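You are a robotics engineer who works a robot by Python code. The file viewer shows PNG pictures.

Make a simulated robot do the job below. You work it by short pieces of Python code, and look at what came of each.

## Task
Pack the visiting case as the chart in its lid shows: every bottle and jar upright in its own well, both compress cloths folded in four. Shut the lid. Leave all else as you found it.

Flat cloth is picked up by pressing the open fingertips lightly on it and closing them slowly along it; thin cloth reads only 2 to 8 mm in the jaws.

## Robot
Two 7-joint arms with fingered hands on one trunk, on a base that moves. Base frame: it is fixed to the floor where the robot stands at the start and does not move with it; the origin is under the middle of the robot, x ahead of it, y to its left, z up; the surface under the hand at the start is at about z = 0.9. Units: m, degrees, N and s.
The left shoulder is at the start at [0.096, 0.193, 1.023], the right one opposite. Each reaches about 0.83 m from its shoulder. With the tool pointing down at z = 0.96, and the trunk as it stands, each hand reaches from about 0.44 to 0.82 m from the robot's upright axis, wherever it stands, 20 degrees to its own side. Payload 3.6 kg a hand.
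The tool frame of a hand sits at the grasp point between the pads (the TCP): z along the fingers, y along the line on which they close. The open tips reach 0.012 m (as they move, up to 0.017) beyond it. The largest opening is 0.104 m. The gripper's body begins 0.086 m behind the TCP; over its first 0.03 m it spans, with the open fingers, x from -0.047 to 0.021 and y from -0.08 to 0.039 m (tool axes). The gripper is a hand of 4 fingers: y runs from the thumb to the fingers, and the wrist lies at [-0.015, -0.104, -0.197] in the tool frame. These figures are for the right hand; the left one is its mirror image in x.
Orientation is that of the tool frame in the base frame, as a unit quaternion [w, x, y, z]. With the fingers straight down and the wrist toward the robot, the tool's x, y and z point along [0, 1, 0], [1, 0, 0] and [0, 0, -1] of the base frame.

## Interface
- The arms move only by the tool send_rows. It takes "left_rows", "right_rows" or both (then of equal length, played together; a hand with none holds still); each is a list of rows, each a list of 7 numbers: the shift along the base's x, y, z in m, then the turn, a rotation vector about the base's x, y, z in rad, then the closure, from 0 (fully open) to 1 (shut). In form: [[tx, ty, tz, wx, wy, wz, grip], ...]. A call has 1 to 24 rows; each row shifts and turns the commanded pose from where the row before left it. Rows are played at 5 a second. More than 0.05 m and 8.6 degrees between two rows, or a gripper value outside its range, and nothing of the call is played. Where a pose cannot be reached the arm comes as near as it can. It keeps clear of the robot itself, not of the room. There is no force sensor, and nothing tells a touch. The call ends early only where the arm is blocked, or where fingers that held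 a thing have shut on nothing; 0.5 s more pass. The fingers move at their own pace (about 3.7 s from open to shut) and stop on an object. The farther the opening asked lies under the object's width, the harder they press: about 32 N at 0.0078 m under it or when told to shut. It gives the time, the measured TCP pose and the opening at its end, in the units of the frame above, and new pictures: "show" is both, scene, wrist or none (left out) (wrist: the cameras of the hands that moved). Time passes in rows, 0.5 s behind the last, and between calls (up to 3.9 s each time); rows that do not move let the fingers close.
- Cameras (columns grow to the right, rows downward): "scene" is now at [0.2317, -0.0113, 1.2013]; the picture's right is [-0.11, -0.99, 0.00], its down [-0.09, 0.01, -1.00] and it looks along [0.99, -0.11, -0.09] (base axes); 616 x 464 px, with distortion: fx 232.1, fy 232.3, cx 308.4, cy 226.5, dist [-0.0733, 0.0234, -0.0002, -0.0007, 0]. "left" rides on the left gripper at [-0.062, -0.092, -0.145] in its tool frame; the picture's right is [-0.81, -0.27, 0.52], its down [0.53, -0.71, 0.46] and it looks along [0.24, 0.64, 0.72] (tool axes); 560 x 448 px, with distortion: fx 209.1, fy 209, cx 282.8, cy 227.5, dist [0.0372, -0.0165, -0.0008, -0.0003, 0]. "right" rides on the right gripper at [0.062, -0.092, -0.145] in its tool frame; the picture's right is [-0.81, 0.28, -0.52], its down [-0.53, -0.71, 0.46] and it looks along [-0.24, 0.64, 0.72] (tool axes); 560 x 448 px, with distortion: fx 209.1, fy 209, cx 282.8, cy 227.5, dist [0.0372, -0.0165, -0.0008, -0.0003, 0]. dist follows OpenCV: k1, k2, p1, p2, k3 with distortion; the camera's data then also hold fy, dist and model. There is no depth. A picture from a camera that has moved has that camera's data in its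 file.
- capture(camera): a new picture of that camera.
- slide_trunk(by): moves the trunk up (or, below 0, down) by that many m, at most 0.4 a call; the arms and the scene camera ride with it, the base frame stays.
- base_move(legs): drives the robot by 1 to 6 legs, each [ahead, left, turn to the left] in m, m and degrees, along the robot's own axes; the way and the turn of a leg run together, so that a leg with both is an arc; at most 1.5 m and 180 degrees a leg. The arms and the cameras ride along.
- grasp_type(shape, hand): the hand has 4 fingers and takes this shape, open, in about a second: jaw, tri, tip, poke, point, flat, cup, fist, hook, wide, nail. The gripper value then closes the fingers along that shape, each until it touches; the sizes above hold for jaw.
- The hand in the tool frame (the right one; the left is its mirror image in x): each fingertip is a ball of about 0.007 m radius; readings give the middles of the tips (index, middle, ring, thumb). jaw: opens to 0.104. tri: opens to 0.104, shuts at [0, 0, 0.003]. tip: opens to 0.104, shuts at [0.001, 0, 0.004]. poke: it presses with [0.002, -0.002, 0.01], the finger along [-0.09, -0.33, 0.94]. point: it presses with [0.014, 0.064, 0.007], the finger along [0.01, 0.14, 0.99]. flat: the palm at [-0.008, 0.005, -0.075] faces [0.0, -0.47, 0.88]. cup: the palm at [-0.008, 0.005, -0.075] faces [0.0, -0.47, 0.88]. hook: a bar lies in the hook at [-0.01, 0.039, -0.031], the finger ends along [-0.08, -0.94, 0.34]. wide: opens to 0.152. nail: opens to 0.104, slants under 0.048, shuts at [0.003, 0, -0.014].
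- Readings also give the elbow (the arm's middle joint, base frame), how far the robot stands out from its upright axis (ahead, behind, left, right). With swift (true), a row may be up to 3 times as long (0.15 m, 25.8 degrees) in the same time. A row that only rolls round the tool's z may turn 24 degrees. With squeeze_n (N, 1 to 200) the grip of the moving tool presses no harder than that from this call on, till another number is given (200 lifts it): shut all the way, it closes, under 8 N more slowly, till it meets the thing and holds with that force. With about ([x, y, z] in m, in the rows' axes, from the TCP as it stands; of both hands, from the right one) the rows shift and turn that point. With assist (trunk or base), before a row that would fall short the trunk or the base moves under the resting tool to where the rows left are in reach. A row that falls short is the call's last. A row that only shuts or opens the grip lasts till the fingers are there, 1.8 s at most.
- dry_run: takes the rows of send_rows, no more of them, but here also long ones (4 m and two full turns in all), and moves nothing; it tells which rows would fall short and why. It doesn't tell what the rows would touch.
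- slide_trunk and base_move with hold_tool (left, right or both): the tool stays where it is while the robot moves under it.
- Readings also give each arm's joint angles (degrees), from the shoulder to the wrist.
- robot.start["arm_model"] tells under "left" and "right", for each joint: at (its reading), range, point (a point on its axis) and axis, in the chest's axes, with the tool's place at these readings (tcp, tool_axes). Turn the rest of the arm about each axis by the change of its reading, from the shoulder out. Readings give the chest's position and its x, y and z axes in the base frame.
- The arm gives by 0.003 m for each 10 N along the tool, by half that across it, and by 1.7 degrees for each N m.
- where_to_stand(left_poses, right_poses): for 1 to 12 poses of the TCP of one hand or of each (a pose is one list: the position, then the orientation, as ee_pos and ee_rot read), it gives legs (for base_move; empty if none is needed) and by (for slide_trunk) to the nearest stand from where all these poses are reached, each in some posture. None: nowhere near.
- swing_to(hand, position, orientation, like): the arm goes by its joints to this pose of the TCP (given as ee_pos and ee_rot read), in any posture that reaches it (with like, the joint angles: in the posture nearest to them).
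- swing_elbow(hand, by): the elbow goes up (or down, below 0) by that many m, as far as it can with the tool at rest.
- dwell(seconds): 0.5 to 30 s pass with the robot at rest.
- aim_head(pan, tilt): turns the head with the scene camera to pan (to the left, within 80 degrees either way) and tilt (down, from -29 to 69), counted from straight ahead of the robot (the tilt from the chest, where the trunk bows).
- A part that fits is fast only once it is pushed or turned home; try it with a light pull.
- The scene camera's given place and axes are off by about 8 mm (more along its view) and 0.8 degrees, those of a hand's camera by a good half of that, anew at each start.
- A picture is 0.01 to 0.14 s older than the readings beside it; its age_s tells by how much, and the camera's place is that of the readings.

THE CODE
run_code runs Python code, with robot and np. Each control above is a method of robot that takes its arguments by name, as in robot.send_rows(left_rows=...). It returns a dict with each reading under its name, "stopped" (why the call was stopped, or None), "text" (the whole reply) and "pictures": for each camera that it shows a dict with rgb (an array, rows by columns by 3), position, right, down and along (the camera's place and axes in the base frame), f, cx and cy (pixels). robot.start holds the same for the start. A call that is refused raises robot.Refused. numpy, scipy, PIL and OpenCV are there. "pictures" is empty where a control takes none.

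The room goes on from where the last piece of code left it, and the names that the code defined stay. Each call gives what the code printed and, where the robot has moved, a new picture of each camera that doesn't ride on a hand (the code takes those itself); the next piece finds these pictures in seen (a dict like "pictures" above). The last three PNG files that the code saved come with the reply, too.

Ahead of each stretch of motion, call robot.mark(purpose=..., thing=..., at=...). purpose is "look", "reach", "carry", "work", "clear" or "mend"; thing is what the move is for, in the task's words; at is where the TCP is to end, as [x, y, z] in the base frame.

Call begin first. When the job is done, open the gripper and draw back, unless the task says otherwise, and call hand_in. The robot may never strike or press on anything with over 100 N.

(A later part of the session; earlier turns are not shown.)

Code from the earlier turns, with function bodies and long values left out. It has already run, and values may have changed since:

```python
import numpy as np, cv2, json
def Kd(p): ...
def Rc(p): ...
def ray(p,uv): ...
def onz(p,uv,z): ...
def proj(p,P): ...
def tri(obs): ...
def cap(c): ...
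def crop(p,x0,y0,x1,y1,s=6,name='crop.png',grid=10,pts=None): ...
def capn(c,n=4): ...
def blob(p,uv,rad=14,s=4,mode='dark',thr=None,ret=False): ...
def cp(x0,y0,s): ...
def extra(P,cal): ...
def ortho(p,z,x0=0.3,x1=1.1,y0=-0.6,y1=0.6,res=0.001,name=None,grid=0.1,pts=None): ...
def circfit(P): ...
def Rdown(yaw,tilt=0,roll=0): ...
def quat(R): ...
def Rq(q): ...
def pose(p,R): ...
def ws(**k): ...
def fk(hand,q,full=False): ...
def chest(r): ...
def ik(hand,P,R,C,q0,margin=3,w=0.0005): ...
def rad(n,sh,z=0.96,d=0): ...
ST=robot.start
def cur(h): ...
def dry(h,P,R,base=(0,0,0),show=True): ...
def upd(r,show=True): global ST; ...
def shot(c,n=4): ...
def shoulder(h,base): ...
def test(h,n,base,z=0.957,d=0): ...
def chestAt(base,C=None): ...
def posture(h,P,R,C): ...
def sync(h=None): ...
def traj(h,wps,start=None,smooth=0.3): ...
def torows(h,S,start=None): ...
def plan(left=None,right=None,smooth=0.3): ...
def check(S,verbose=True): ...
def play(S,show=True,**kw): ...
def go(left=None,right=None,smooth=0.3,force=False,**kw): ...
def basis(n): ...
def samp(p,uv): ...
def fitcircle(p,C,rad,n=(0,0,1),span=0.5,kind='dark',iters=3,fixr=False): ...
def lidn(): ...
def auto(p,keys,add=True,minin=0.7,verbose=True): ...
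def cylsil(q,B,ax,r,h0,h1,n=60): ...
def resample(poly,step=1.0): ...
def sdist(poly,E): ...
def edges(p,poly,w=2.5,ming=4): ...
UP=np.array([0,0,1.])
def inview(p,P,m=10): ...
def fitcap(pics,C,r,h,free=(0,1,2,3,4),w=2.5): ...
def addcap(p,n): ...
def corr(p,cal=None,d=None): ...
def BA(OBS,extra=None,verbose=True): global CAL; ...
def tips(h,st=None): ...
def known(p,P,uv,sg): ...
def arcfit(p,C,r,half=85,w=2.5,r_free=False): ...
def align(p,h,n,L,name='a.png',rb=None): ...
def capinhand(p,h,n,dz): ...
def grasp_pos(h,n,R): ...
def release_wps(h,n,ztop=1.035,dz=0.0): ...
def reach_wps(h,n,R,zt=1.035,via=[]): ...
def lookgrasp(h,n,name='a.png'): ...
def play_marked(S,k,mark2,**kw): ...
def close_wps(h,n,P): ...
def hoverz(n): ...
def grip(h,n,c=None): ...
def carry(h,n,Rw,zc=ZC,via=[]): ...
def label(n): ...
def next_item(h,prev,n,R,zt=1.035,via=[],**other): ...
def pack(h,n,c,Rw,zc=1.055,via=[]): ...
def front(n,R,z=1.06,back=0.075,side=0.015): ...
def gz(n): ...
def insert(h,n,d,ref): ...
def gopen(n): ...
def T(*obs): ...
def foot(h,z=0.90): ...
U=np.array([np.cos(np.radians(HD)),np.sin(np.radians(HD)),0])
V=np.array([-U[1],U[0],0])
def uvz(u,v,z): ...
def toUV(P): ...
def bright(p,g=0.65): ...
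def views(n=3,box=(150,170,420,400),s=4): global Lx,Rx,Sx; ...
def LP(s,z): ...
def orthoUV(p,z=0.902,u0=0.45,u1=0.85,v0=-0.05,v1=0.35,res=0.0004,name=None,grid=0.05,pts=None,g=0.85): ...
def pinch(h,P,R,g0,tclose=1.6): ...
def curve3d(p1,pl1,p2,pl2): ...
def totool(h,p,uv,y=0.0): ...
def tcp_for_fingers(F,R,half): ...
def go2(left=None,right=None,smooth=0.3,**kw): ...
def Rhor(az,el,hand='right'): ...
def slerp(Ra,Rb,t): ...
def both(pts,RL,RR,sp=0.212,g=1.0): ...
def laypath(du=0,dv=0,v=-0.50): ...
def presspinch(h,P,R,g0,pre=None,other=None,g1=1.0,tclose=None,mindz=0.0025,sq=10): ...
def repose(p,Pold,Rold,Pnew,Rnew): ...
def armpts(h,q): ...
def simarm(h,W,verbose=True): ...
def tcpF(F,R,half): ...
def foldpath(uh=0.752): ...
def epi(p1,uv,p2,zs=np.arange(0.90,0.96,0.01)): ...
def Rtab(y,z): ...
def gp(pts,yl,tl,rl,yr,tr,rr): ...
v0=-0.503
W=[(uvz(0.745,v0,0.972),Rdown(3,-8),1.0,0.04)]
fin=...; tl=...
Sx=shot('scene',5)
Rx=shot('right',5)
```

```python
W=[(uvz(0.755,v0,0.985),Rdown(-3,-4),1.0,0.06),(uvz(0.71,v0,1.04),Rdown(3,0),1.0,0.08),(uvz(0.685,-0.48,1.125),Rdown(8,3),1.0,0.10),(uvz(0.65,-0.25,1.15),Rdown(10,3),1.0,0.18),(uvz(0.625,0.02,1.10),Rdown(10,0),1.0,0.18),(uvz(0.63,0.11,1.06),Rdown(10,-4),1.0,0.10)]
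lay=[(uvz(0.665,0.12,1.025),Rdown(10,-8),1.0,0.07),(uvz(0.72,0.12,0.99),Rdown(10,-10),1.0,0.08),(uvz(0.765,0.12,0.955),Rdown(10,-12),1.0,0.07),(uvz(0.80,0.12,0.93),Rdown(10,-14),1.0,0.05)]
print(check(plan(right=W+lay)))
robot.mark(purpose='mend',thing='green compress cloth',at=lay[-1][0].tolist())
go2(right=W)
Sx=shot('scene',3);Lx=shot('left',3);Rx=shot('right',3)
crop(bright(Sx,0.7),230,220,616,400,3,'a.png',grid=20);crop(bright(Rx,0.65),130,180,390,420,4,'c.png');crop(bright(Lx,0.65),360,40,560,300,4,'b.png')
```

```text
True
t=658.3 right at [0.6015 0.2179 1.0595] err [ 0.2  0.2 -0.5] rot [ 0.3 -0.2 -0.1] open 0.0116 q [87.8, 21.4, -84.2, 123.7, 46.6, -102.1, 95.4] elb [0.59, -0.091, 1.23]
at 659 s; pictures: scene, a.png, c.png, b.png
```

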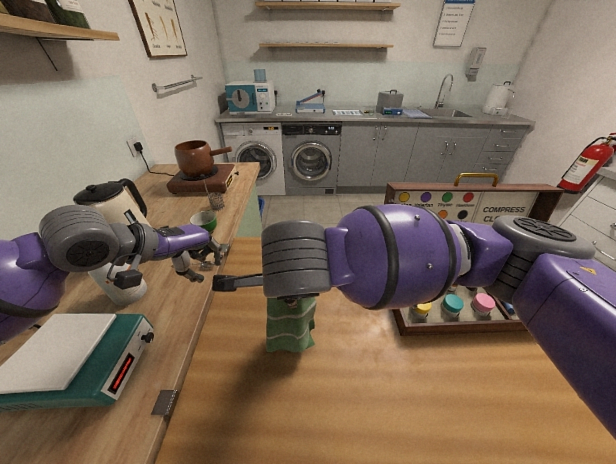

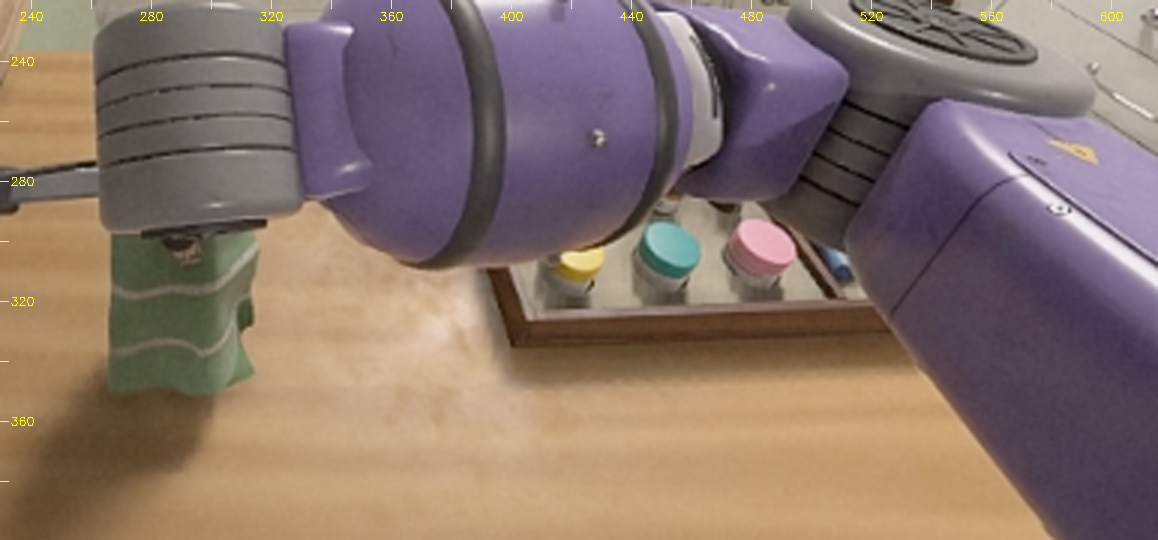

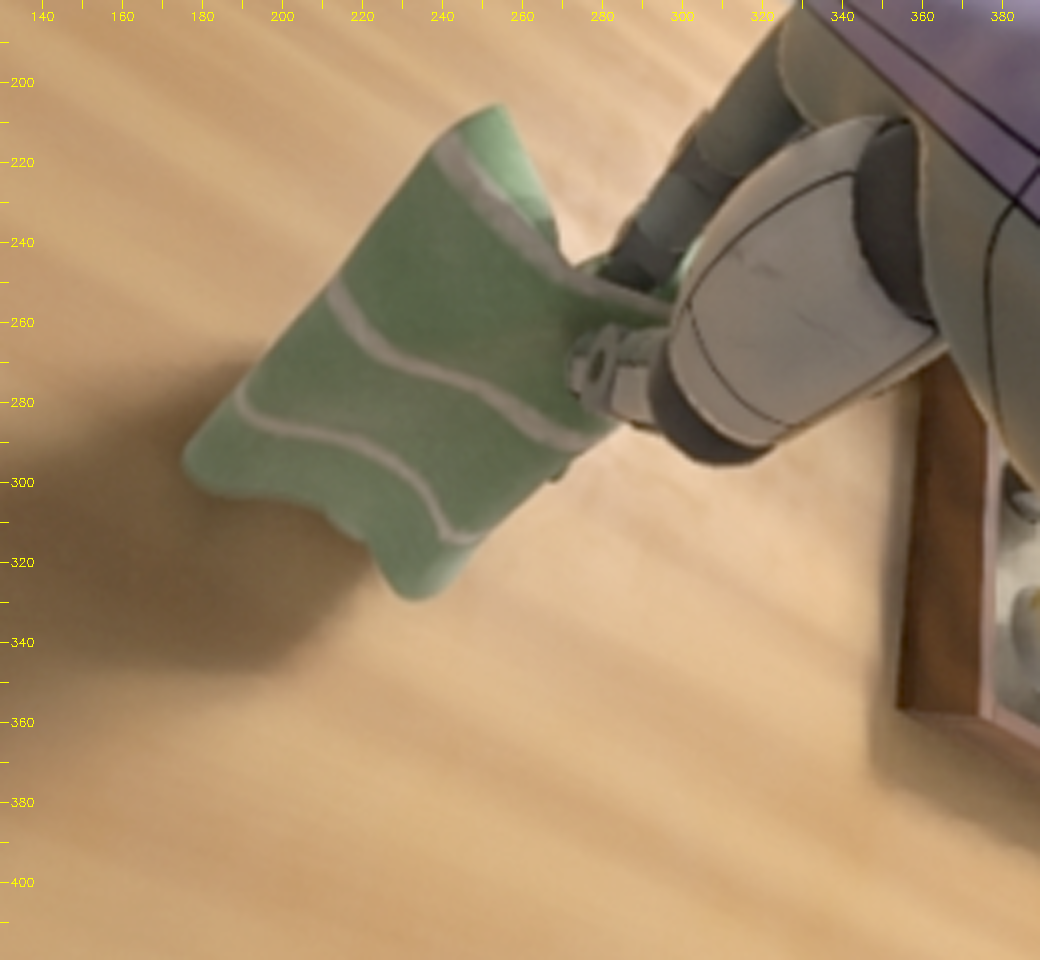

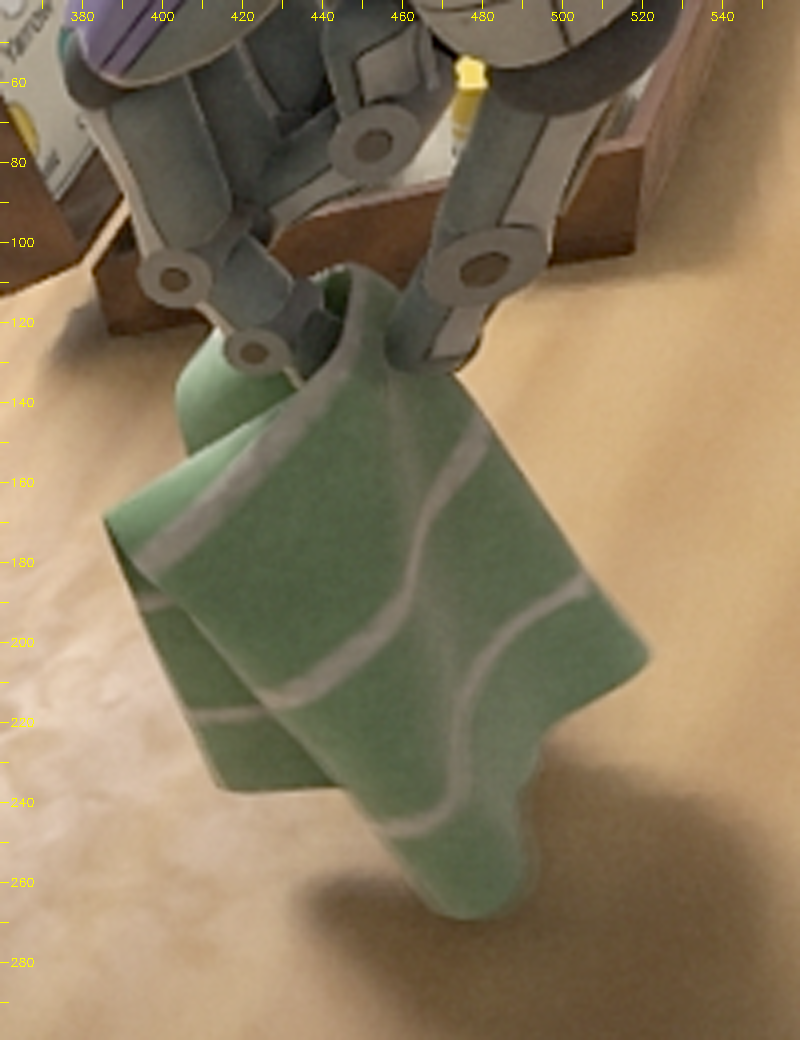

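```python
W=[(uvz(0.645,0.115,1.06),Rdown(18,28),1.0,1.0,1.2),(uvz(0.655,0.115,1.035),Rdown(16,16),1.0,1.0,0.6),(uvz(0.69,0.118,1.015),Rdown(12,4),1.0,0.07),(uvz(0.74,0.12,0.985),Rdown(10,-6),1.0,0.08),(uvz(0.785,0.12,0.953),Rdown(10,-12),1.0,0.07),(uvz(0.815,0.12,0.93),Rdown(10,-14),1.0,0.05)]
go2(right=W)
Sx=shot('scene',3);Lx=shot('left',3);Rx=shot('right',3)
crop(bright(Sx,0.7),230,240,370,350,7,'a.png');crop(bright(Rx,0.7),130,180,390,448,3,'c.png');crop(bright(Lx,0.7),290,150,500,330,5,'b.png')
```

```text
t=665.2 right at [0.7815 0.259  0.9303] err [-0.3 -0.7  0.3] rot [0.3 0.1 0.1] open 0.0099 q [82.9, 5.8, -87.5, 58.3, 54.6, -67.7, 58.7] elb [0.58, -0.007, 1.2]
at 665 s; pictures: scene, a.png, c.png, b.png
```

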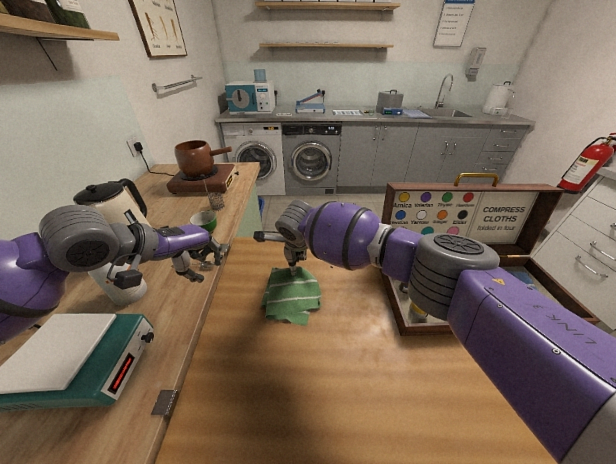

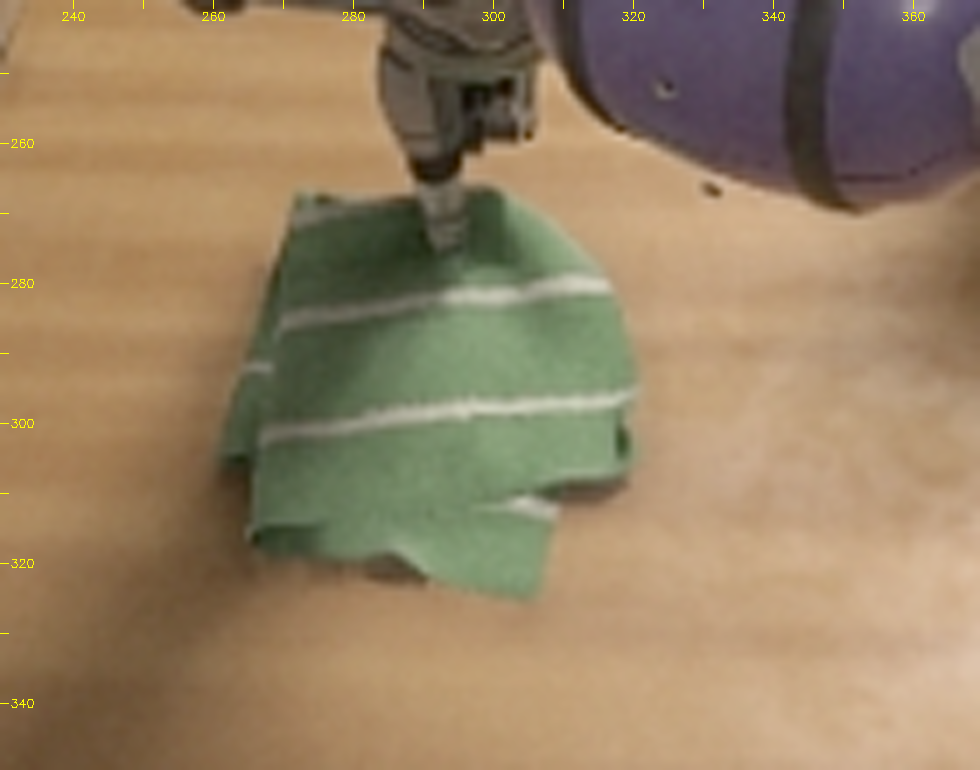

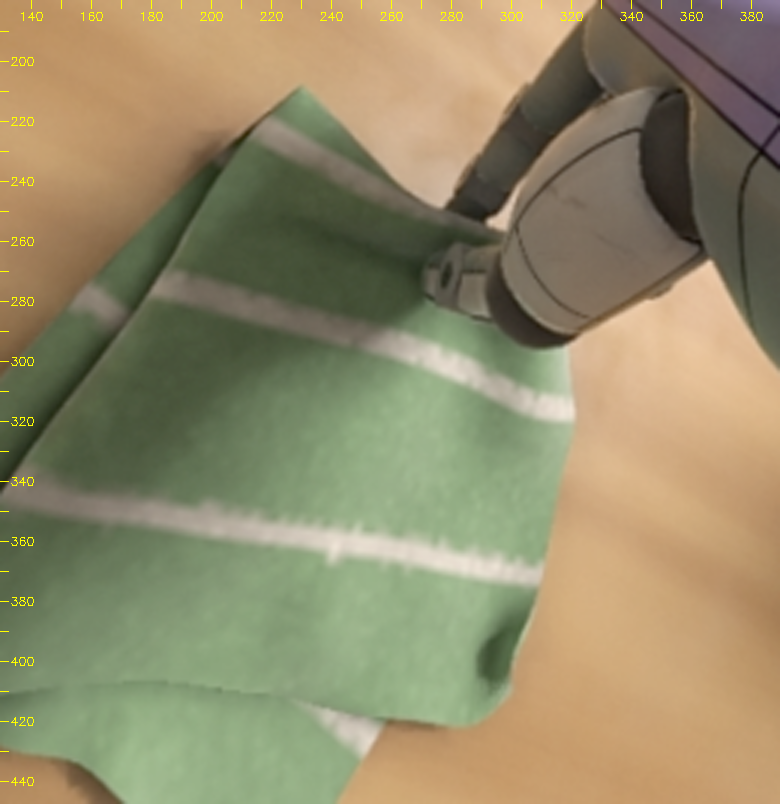

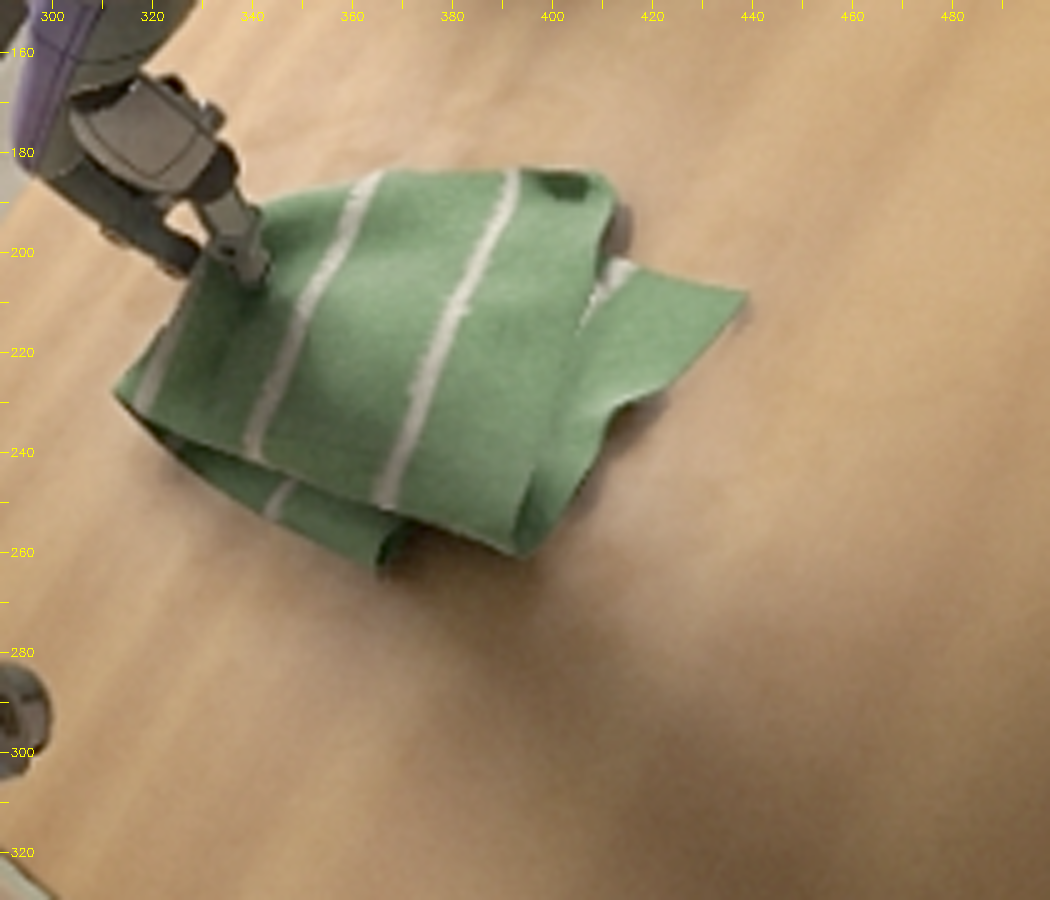

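```python
robot.mark(purpose='mend',thing='green compress cloth',at=uvz(0.68,-0.02,1.0).tolist())
go2(right=[(uvz(0.82,0.12,0.93),Rdown(10,-13),0.78,0.1,1.0),(uvz(0.84,0.118,0.94),Rdown(10,-6),0.76,0.04),(uvz(0.83,0.10,0.99),Rdown(15,2),0.76,0.10),(uvz(0.70,-0.03,1.0),Rdown(62,8),0.72,0.16)])
Sx=shot('scene',6);Lx=shot('left',6);Rx=shot('right',6)
crop(bright(Sx,0.7),250,255,340,335,11,'a.png');crop(bright(Lx,0.7),370,165,455,245,11,'b.png')
c=proj(corr(Rx),uvz(0.70,0.07,0.9)[None])[0].astype(int);print(c)
crop(bright(Rx,0.7),max(c[0]-70,0),c[1]-70,c[0]+70,c[1]+70,7,'c.png')
```

```text
t=669.3 right at [0.6938 0.0915 1.0007] err [-0.8 -0.5  0.7] rot [ 0.3 -0.1  0. ] open 0.0282 q [94.8, 58.9, -103.9, 113.9, 71.2, -28.7, 10.0] elb [0.511, -0.273, 1.268]
[216 228]
at 669 s; pictures: scene, a.png, b.png, c.png
```

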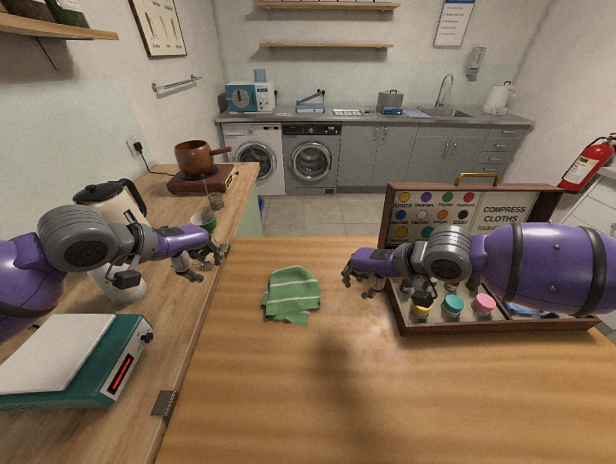

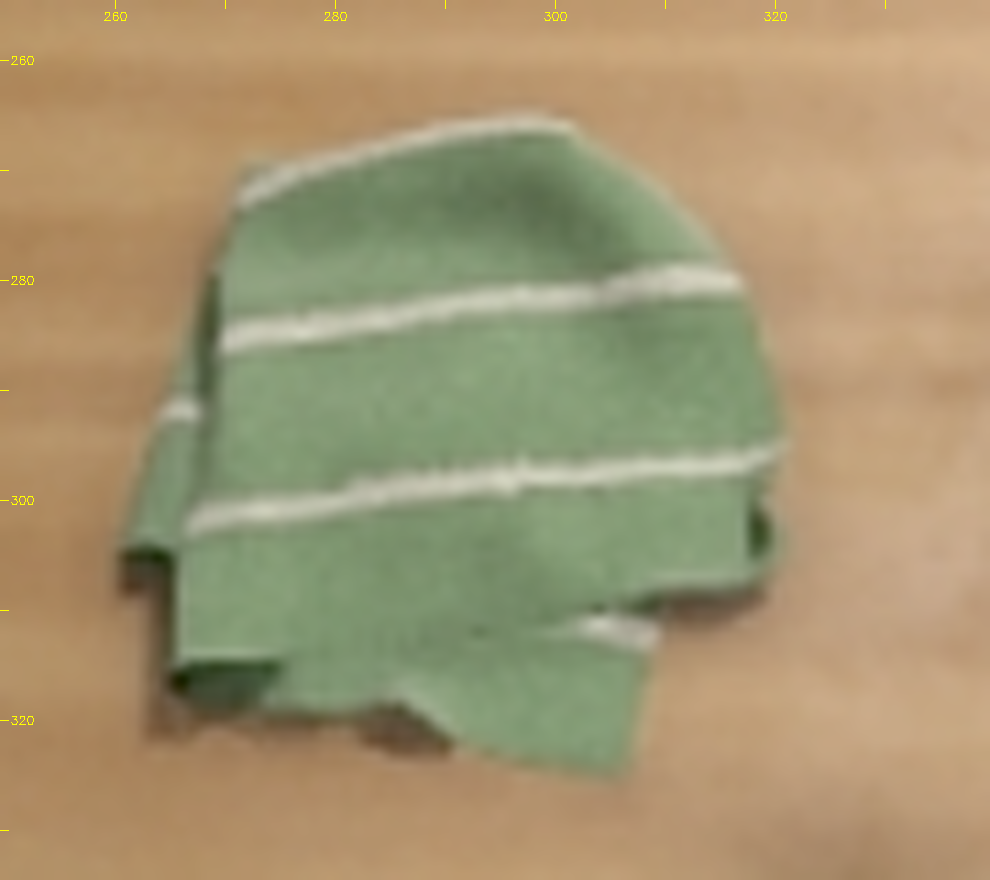

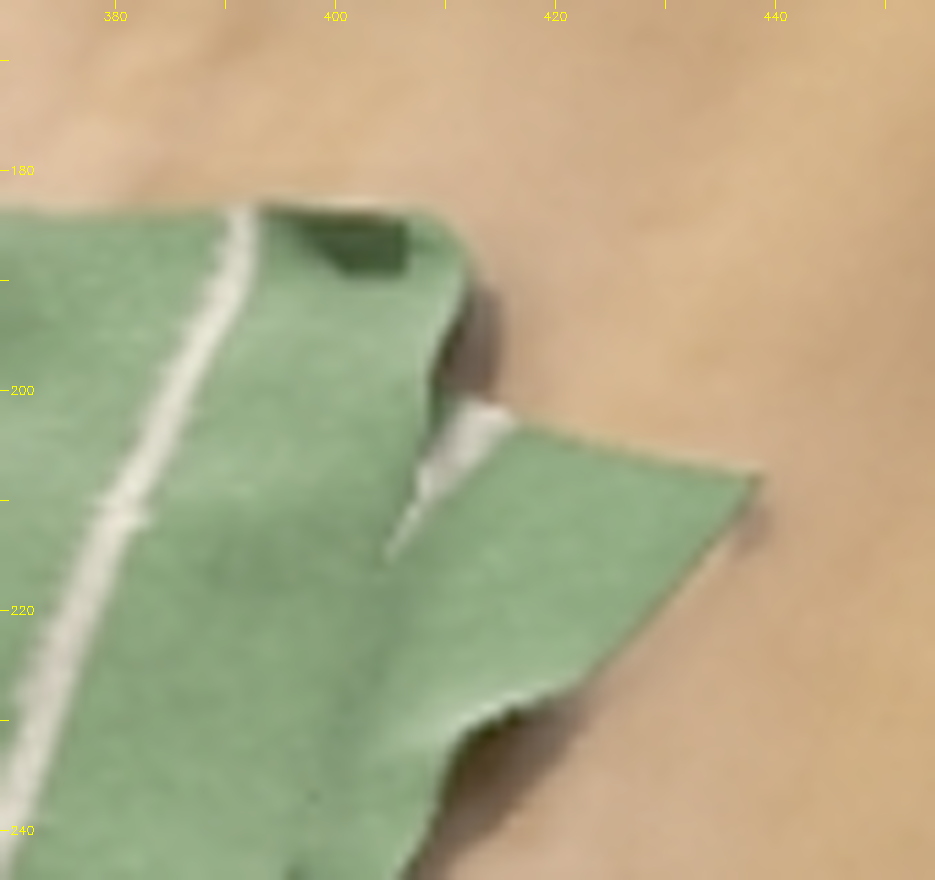

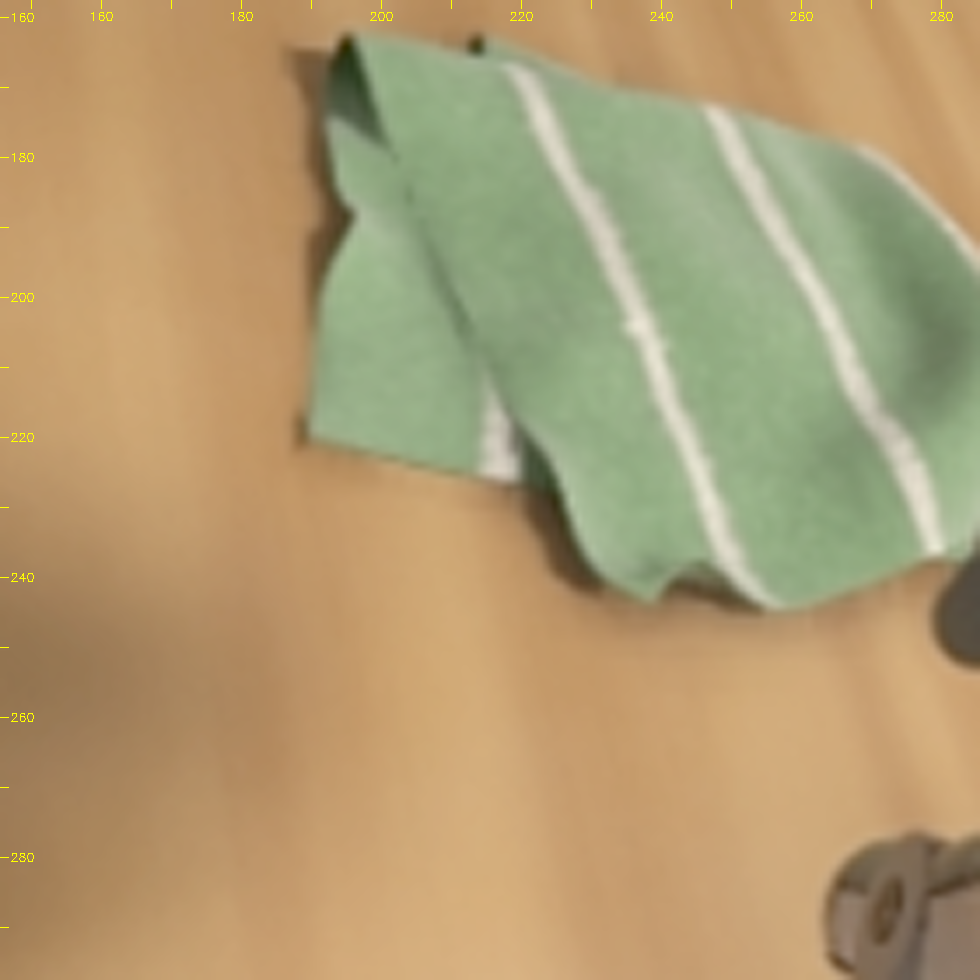

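```python
print('H2',toUV(T((Sx,(306.5,325)),(Lx,(439,207.5)),(Rx,(189.5,220)))).round(4))
print('H2 stripe',toUV(T((Lx,(414,202)),(Rx,(217,226)))).round(4))
print('H2 edge',toUV(T((Lx,(422,227)),(Rx,(191.5,198)))).round(4))
print('G2',toUV(T((Lx,(407,184)),(Rx,(239,243.5)))).round(4))
print('G2 stripe',toUV(T((Lx,(391.5,183.5)),(Rx,(256,244.5)),(Sx,(320.5,295)))).round(4))
print('G2 b',toUV(T((Lx,(412,189)),(Rx,(231,239.5)))).round(4))
print('G2 c',toUV(T((Lx,(409,197)),(Rx,(225.5,227)))).round(4))
print('G2 arch',toUV(T((Lx,(400,183.5)),(Rx,(245,237.5)))).round(4))
print('Nleft',toUV(T((Sx,(265.5,315.5)),(Rx,(195,163)))).round(4))
orthoUV(Rx,0.902,0.64,0.86,0.0,0.22,0.00025,'c.png',grid=0.02);orthoUV(Lx,0.902,0.64,0.86,0.0,0.22,0.00025,'b.png',grid=0.02)
```

```text
[0.6419 0.1961 0.9023] [[0.2, -0.1], [0.6, 0.4], [0.5, -0.3]]
H2 [0.6662 0.0816 0.9023]
[0.6784 0.1956 0.9003] [[0.6, 0.2], [0.7, -0.1]]
H2 stripe [0.702  0.0749 0.9003]
[0.6434 0.2341 0.9023] [[0.4, 0.2], [0.4, -0.0]]
H2 edge [0.6743 0.1188 0.9023]
[0.7059 0.1683 0.9057] [[0.5, 0.2], [0.6, -0.1]]
G2 [0.7244 0.0432 0.9057]
[0.7331 0.1725 0.9035] [[0.0, 0.5], [-0.2, -0.5], [0.5, -0.3]]
G2 stripe [0.7519 0.0426 0.9035]
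[0.695  0.1742 0.9033] [[0.1, 0.0], [0.1, -0.0]]
G2 b [0.7147 0.0509 0.9033]
[0.6878 0.1923 0.9056] [[0.3, 0.1], [0.4, -0.1]]
G2 c [0.7108 0.0699 0.9056]
[0.7125 0.1751 0.9124] [[0.5, 0.2], [0.6, -0.1]]
G2 arch [0.7321 0.0487 0.9124]
[0.6448 0.2997 0.9101] [[-0.0, 0.1], [0.2, -0.0]]
Nleft [0.687  0.1832 0.9101]
at 669 s; pictures: c.png, b.png
```

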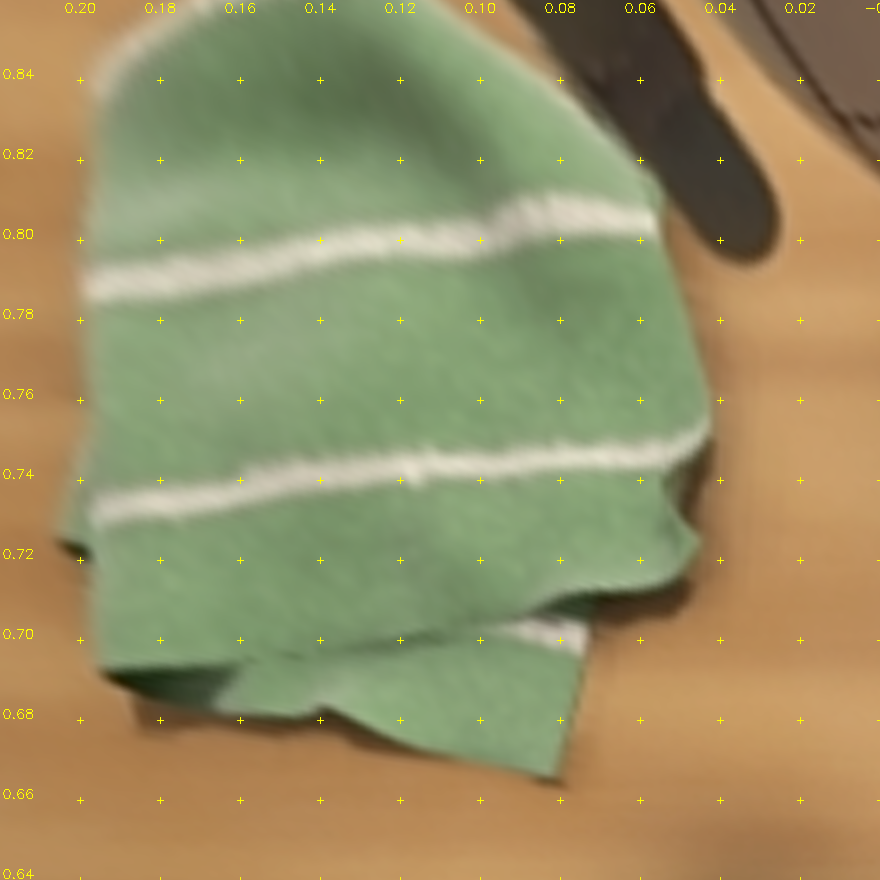

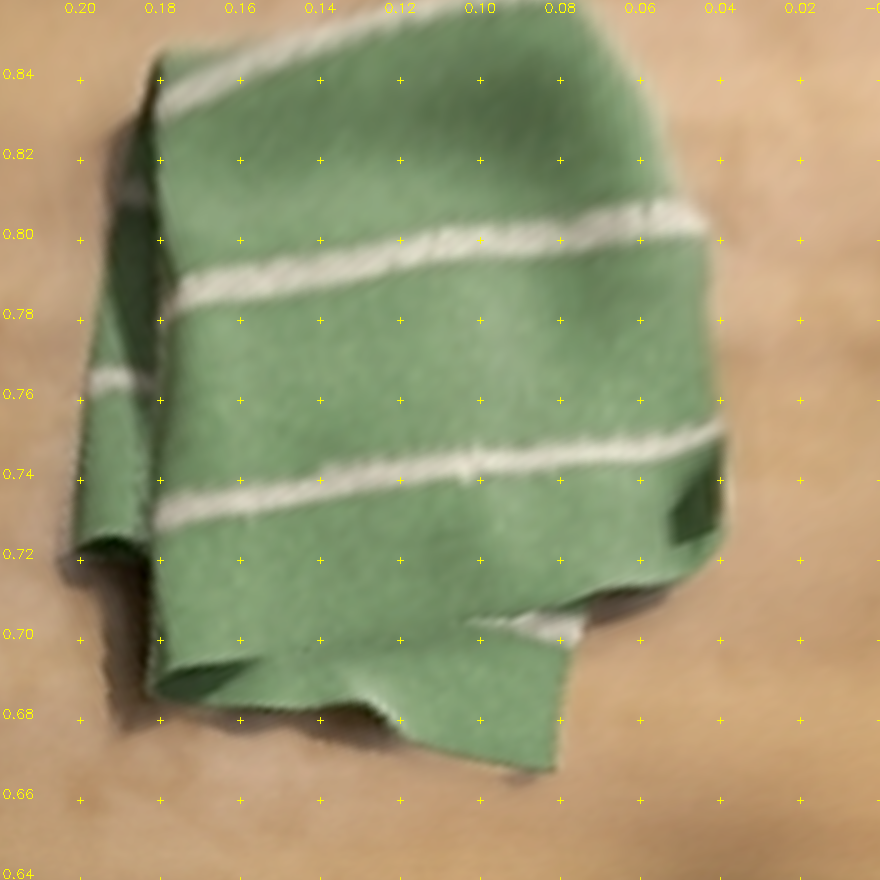

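```python
ya=-108; d=np.cos(np.radians(ya))*U+np.sin(np.radians(ya))*V
G2w=uvz(0.7235,0.0435,0.9075)
P=G2w-d*0.0065;R=Rdown(ya+10,0)
WL=[(uvz(0.72,0.16,1.02),Rdown(-65,6),0.74,0.16,1.0),(P+UP*0.035,R,0.76,0.14,1.0),(P,R,0.76,0.04),(None,None,0.76,0.1,0.2)]
WR=[(uvz(0.66,-0.11,1.03),Rdown(62,8),0.74,0.10)]
print(check(plan(WL,WR)));simarm('left',WL)
```

```text
True
0 [ 47.  64. -35. 121.  68. -57.   7.] 0.0 elb [0.279 0.61  1.185] fore [0.371 0.582 1.198] wrist [0.528 0.475 1.243]
2 [ 53.  54. -40. 113.  74. -61. -10.] 0.0 elb [0.324 0.587 1.161] fore [0.415 0.557 1.175] wrist [0.571 0.451 1.228]
4 [ 58.  43. -46. 103.  81. -66. -26.] 0.0 elb [0.373 0.552 1.146] fore [0.464 0.522 1.158] wrist [0.621 0.418 1.212]
6 [ 62.  33. -51.  92.  84. -71. -41.] 0.0 elb [0.415 0.512 1.138] fore [0.506 0.481 1.144] wrist [0.665 0.376 1.19 ]
8 [ 66.  23. -56.  79.  85. -75. -55.] 0.0 elb [0.45  0.465 1.136] fore [0.541 0.433 1.133] wrist [0.703 0.327 1.164]
10 [ 68.  13. -60.  65.  86. -78. -68.] 0.0 elb [0.476 0.414 1.14 ] fore [0.567 0.384 1.127] wrist [0.733 0.28  1.139]
12 [ 68.  11. -61.  62.  86. -77. -71.] 0.0 elb [0.477 0.406 1.136] fore [0.568 0.378 1.119] wrist [0.735 0.276 1.123]
14 [ 67.  11. -61.  59.  85. -76. -73.] 0.0 elb [0.475 0.401 1.131] fore [0.566 0.375 1.111] wrist [0.735 0.276 1.107]
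16 [ 67.  11. -61.  59.  85. -76. -73.] 0.0 elb [0.475 0.401 1.13 ] fore [0.566 0.374 1.109] wrist [0.735 0.276 1.105]
at 669 s; pictures: scene
```

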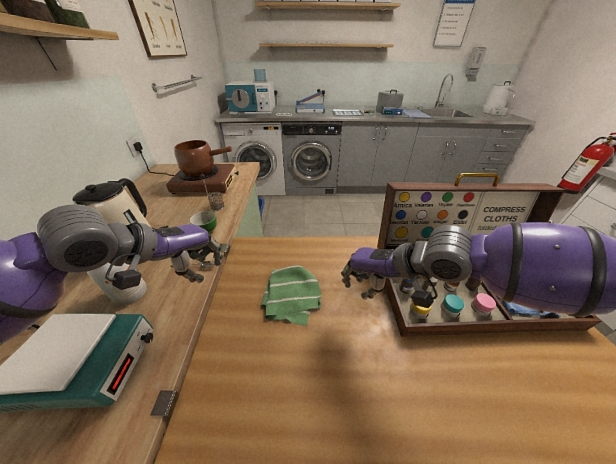

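```python
robot.mark(purpose='reach',thing='green compress cloth',at=P.tolist())
go2(left=WL,right=WR)
print('press',cur('left')[0][2]-P[2],toUV(tips('left')[[0,3]]).round(4).tolist())
Sx=shot('scene',4);Lx=shot('left',4);Rx=shot('right',4)
crop(bright(Sx,0.7),280,265,360,335,11,'a.png');crop(bright(Lx,0.7),230,200,350,320,8,'b.png')
c=proj(corr(Rx),P[None])[0].astype(int);crop(bright(Rx,0.7),c[0]-40,c[1]-40,c[0]+40,c[1]+40,11,'c.png')
```

```text
t=673.7 left at [0.7075 0.1733 0.9139] err [ 1.6 -1.6  6.4] rot [ 0.2 -0.4  0.3] open 0.0242 q [66.7, 10.1, -59.6, 59.5, 83.8, -76.6, -71.9] elb [0.476, 0.399, 1.131]
t=673.7 right at [0.6688 0.0058 1.0298] err [-0.3 -0.5 -0.2] rot [ 0.1 -0.  -0.1] open 0.0277 q [97.5, 76.0, -102.6, 120.1, 89.8, -31.7, -12.3] elb [0.439, -0.33, 1.283]
press 0.006400000000000072 [[0.7204, 0.0293, 0.9088], [0.7326, 0.0684, 0.9106]]
at 674 s; pictures: scene, a.png, b.png, c.png
```

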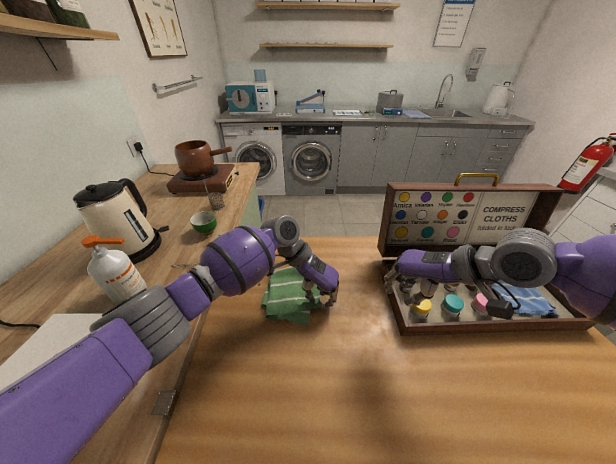

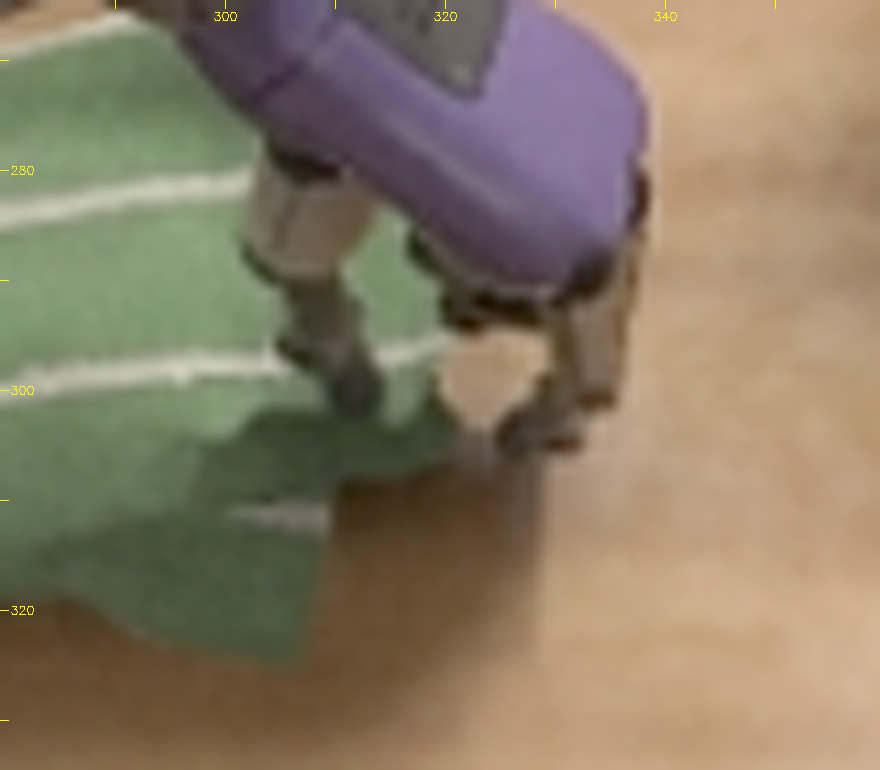

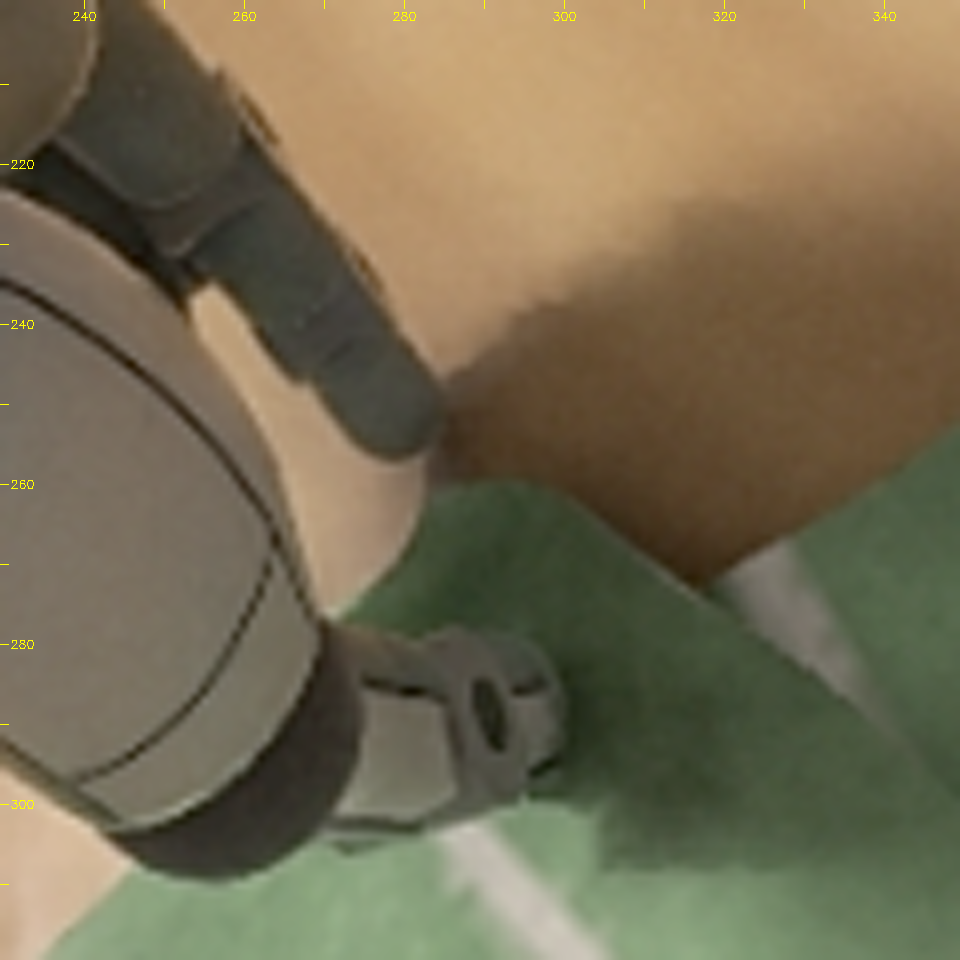

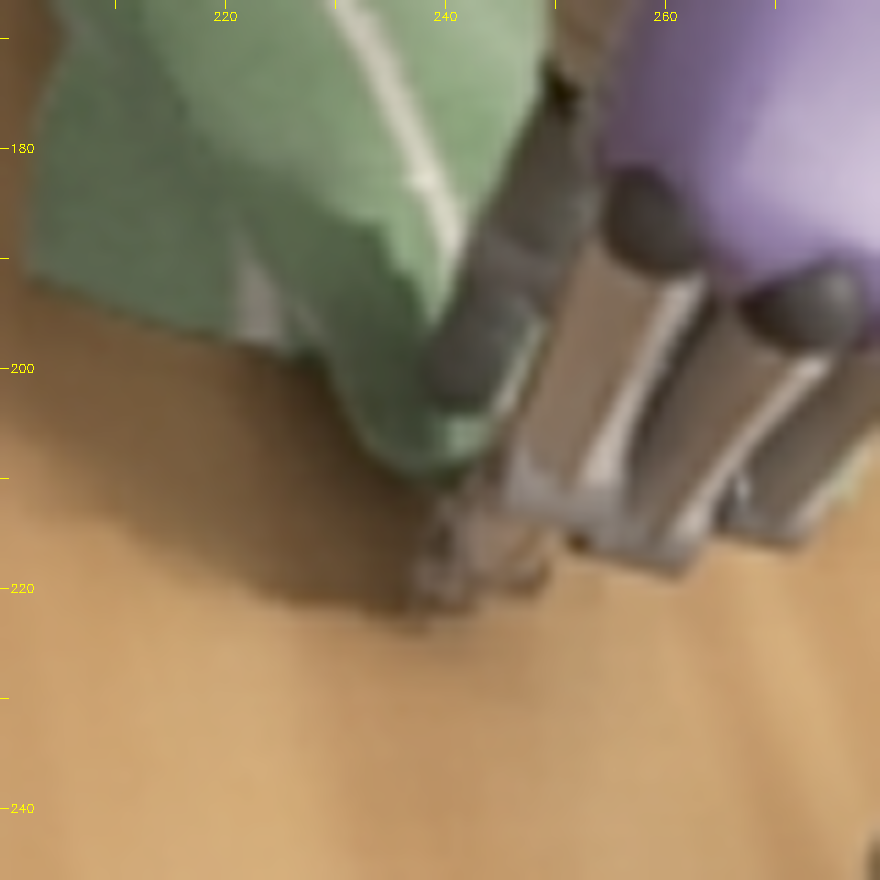

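```python
go2(left=[(P-d*0.003+UP*0.002,Rdown(ya+10,-2),0.83,0.1,0.4),(P-d*0.008+UP*0.003,Rdown(ya+10,-2),1.0,0.1,0.9),(None,None,1.0,0.1,0.4)],squeeze_n=10)
print(np.array(ST['left_fingertips'])[[0,3]],toUV(tips('left')[[0,3]]).round(4).tolist())
Sx=shot('scene',4);Lx=shot('left',4);Rx=shot('right',4)
crop(bright(Sx,0.7),280,265,360,335,11,'a.png');crop(bright(Lx,0.7),230,200,350,320,8,'b.png')
c=proj(corr(Rx),P[None])[0].astype(int);crop(bright(Rx,0.7),c[0]-40,c[1]-40,c[0]+40,c[1]+40,11,'c.png')
```

```text
t=676.2 left at [0.7081 0.1802 0.9122] err [ 1.1 -2.6  1.7] rot [-0.2 -0.2 -0.2] open 0.007 q [67.0, 10.5, -60.1, 59.7, 83.1, -77.3, -71.8] elb [0.476, 0.401, 1.132]
[[-0.0024  0.0065  0.0032]
 [-0.0001 -0.0088  0.0019]] [[0.7244, 0.0492, 0.9088], [0.7313, 0.0629, 0.9106]]
at 676 s; pictures: scene, a.png, b.png, c.png
```

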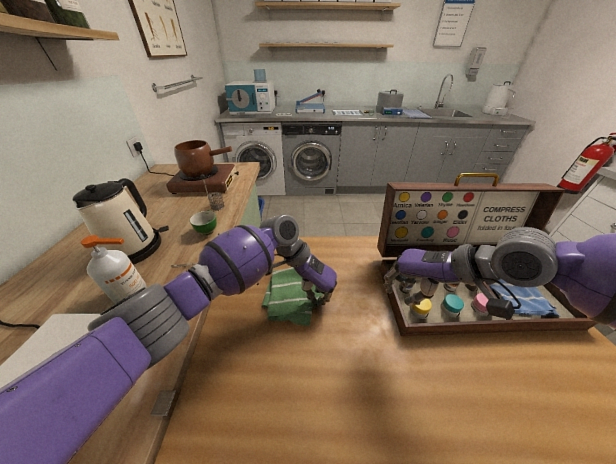

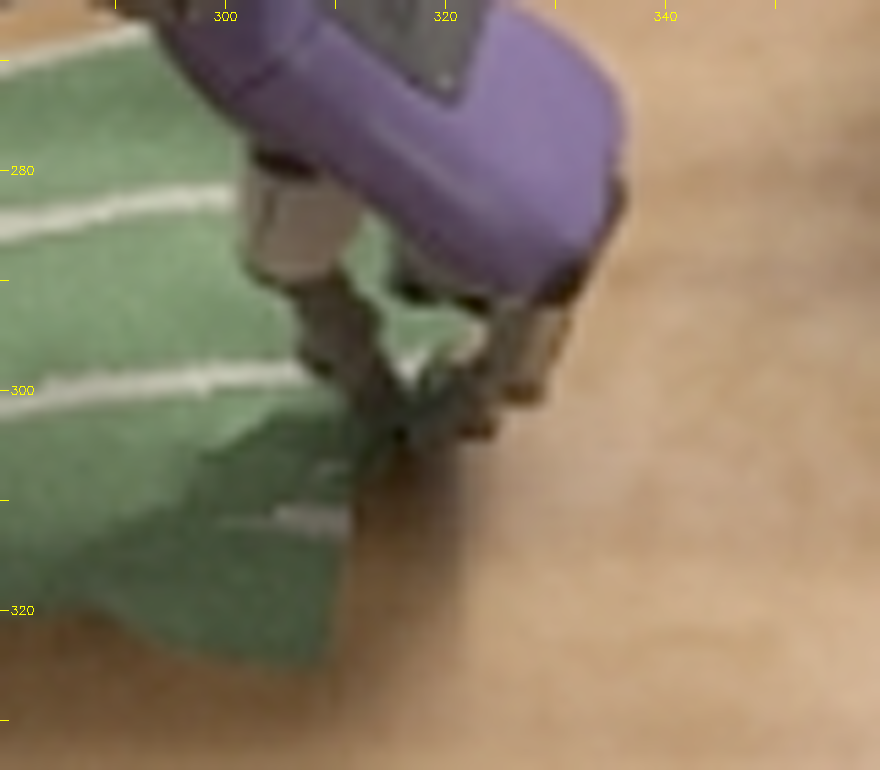

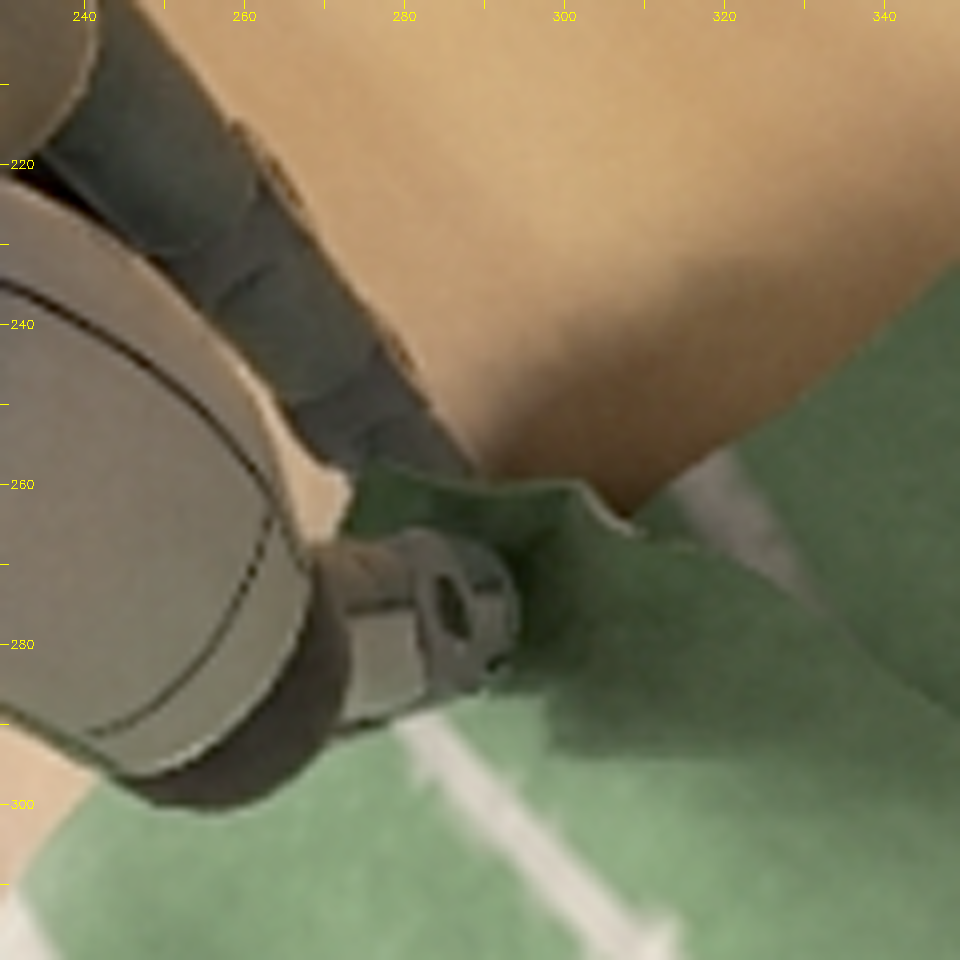

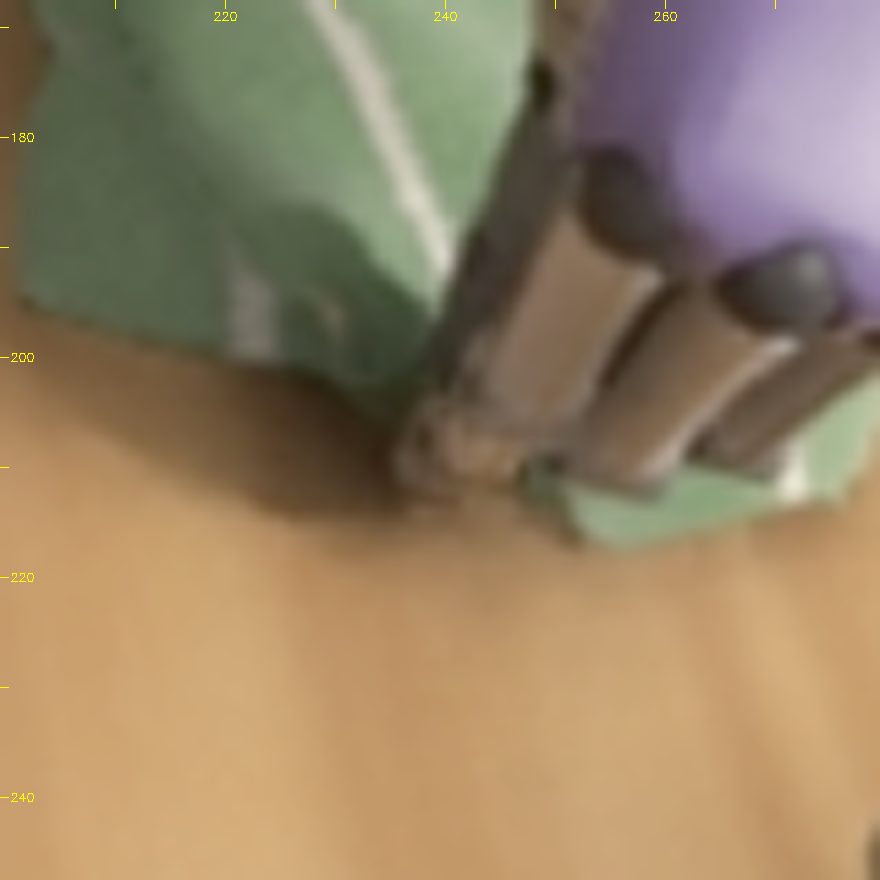

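```python
WL=[(uvz(0.735,0.075,0.95),Rdown(-88,0),1.0,0.06),(uvz(0.745,0.15,0.995),Rdown(-50,4,-5),1.0,0.10,1.0),(uvz(0.745,0.215,1.0),Rdown(-20,6,-15),1.0,0.10,0.8)]
WR=[(None,None,0.74,0.1,1.0),(uvz(0.66,0.04,0.975),Rdown(52,4),0.76,0.12)]
robot.mark(purpose='work',thing='green compress cloth',at=WL[-1][0].tolist())
go2(left=WL,right=WR)
Sx=shot('scene',4);Lx=shot('left',4);Rx=shot('right',4)
crop(bright(Sx,0.7),230,240,360,345,8,'a.png');orthoUV(Lx,0.902,0.62,0.86,0.0,0.24,0.00027,'b.png',grid=0.02);orthoUV(Rx,0.902,0.62,0.86,0.0,0.24,0.00027,'c.png',grid=0.02)
```

```text
t=680.2 left at [0.6973 0.3398 0.9994] err [ 1.  -1.3 -0.6] rot [ 0.1  0.  -0.3] open 0.0043 q [50.2, 46.1, -42.5, 102.5, 65.8, -56.9, 11.5] elb [0.342, 0.559, 1.132]
t=680.2 right at [0.6432 0.1539 0.9753] err [ 0.2 -0.1  0.3] rot [ 0.2 -0.   0.3] open 0.0254 q [84.5, 48.2, -97.6, 122.1, 39.5, -47.6, 48.6] elb [0.539, -0.228, 1.228]
at 680 s; pictures: scene, a.png, b.png, c.png
```

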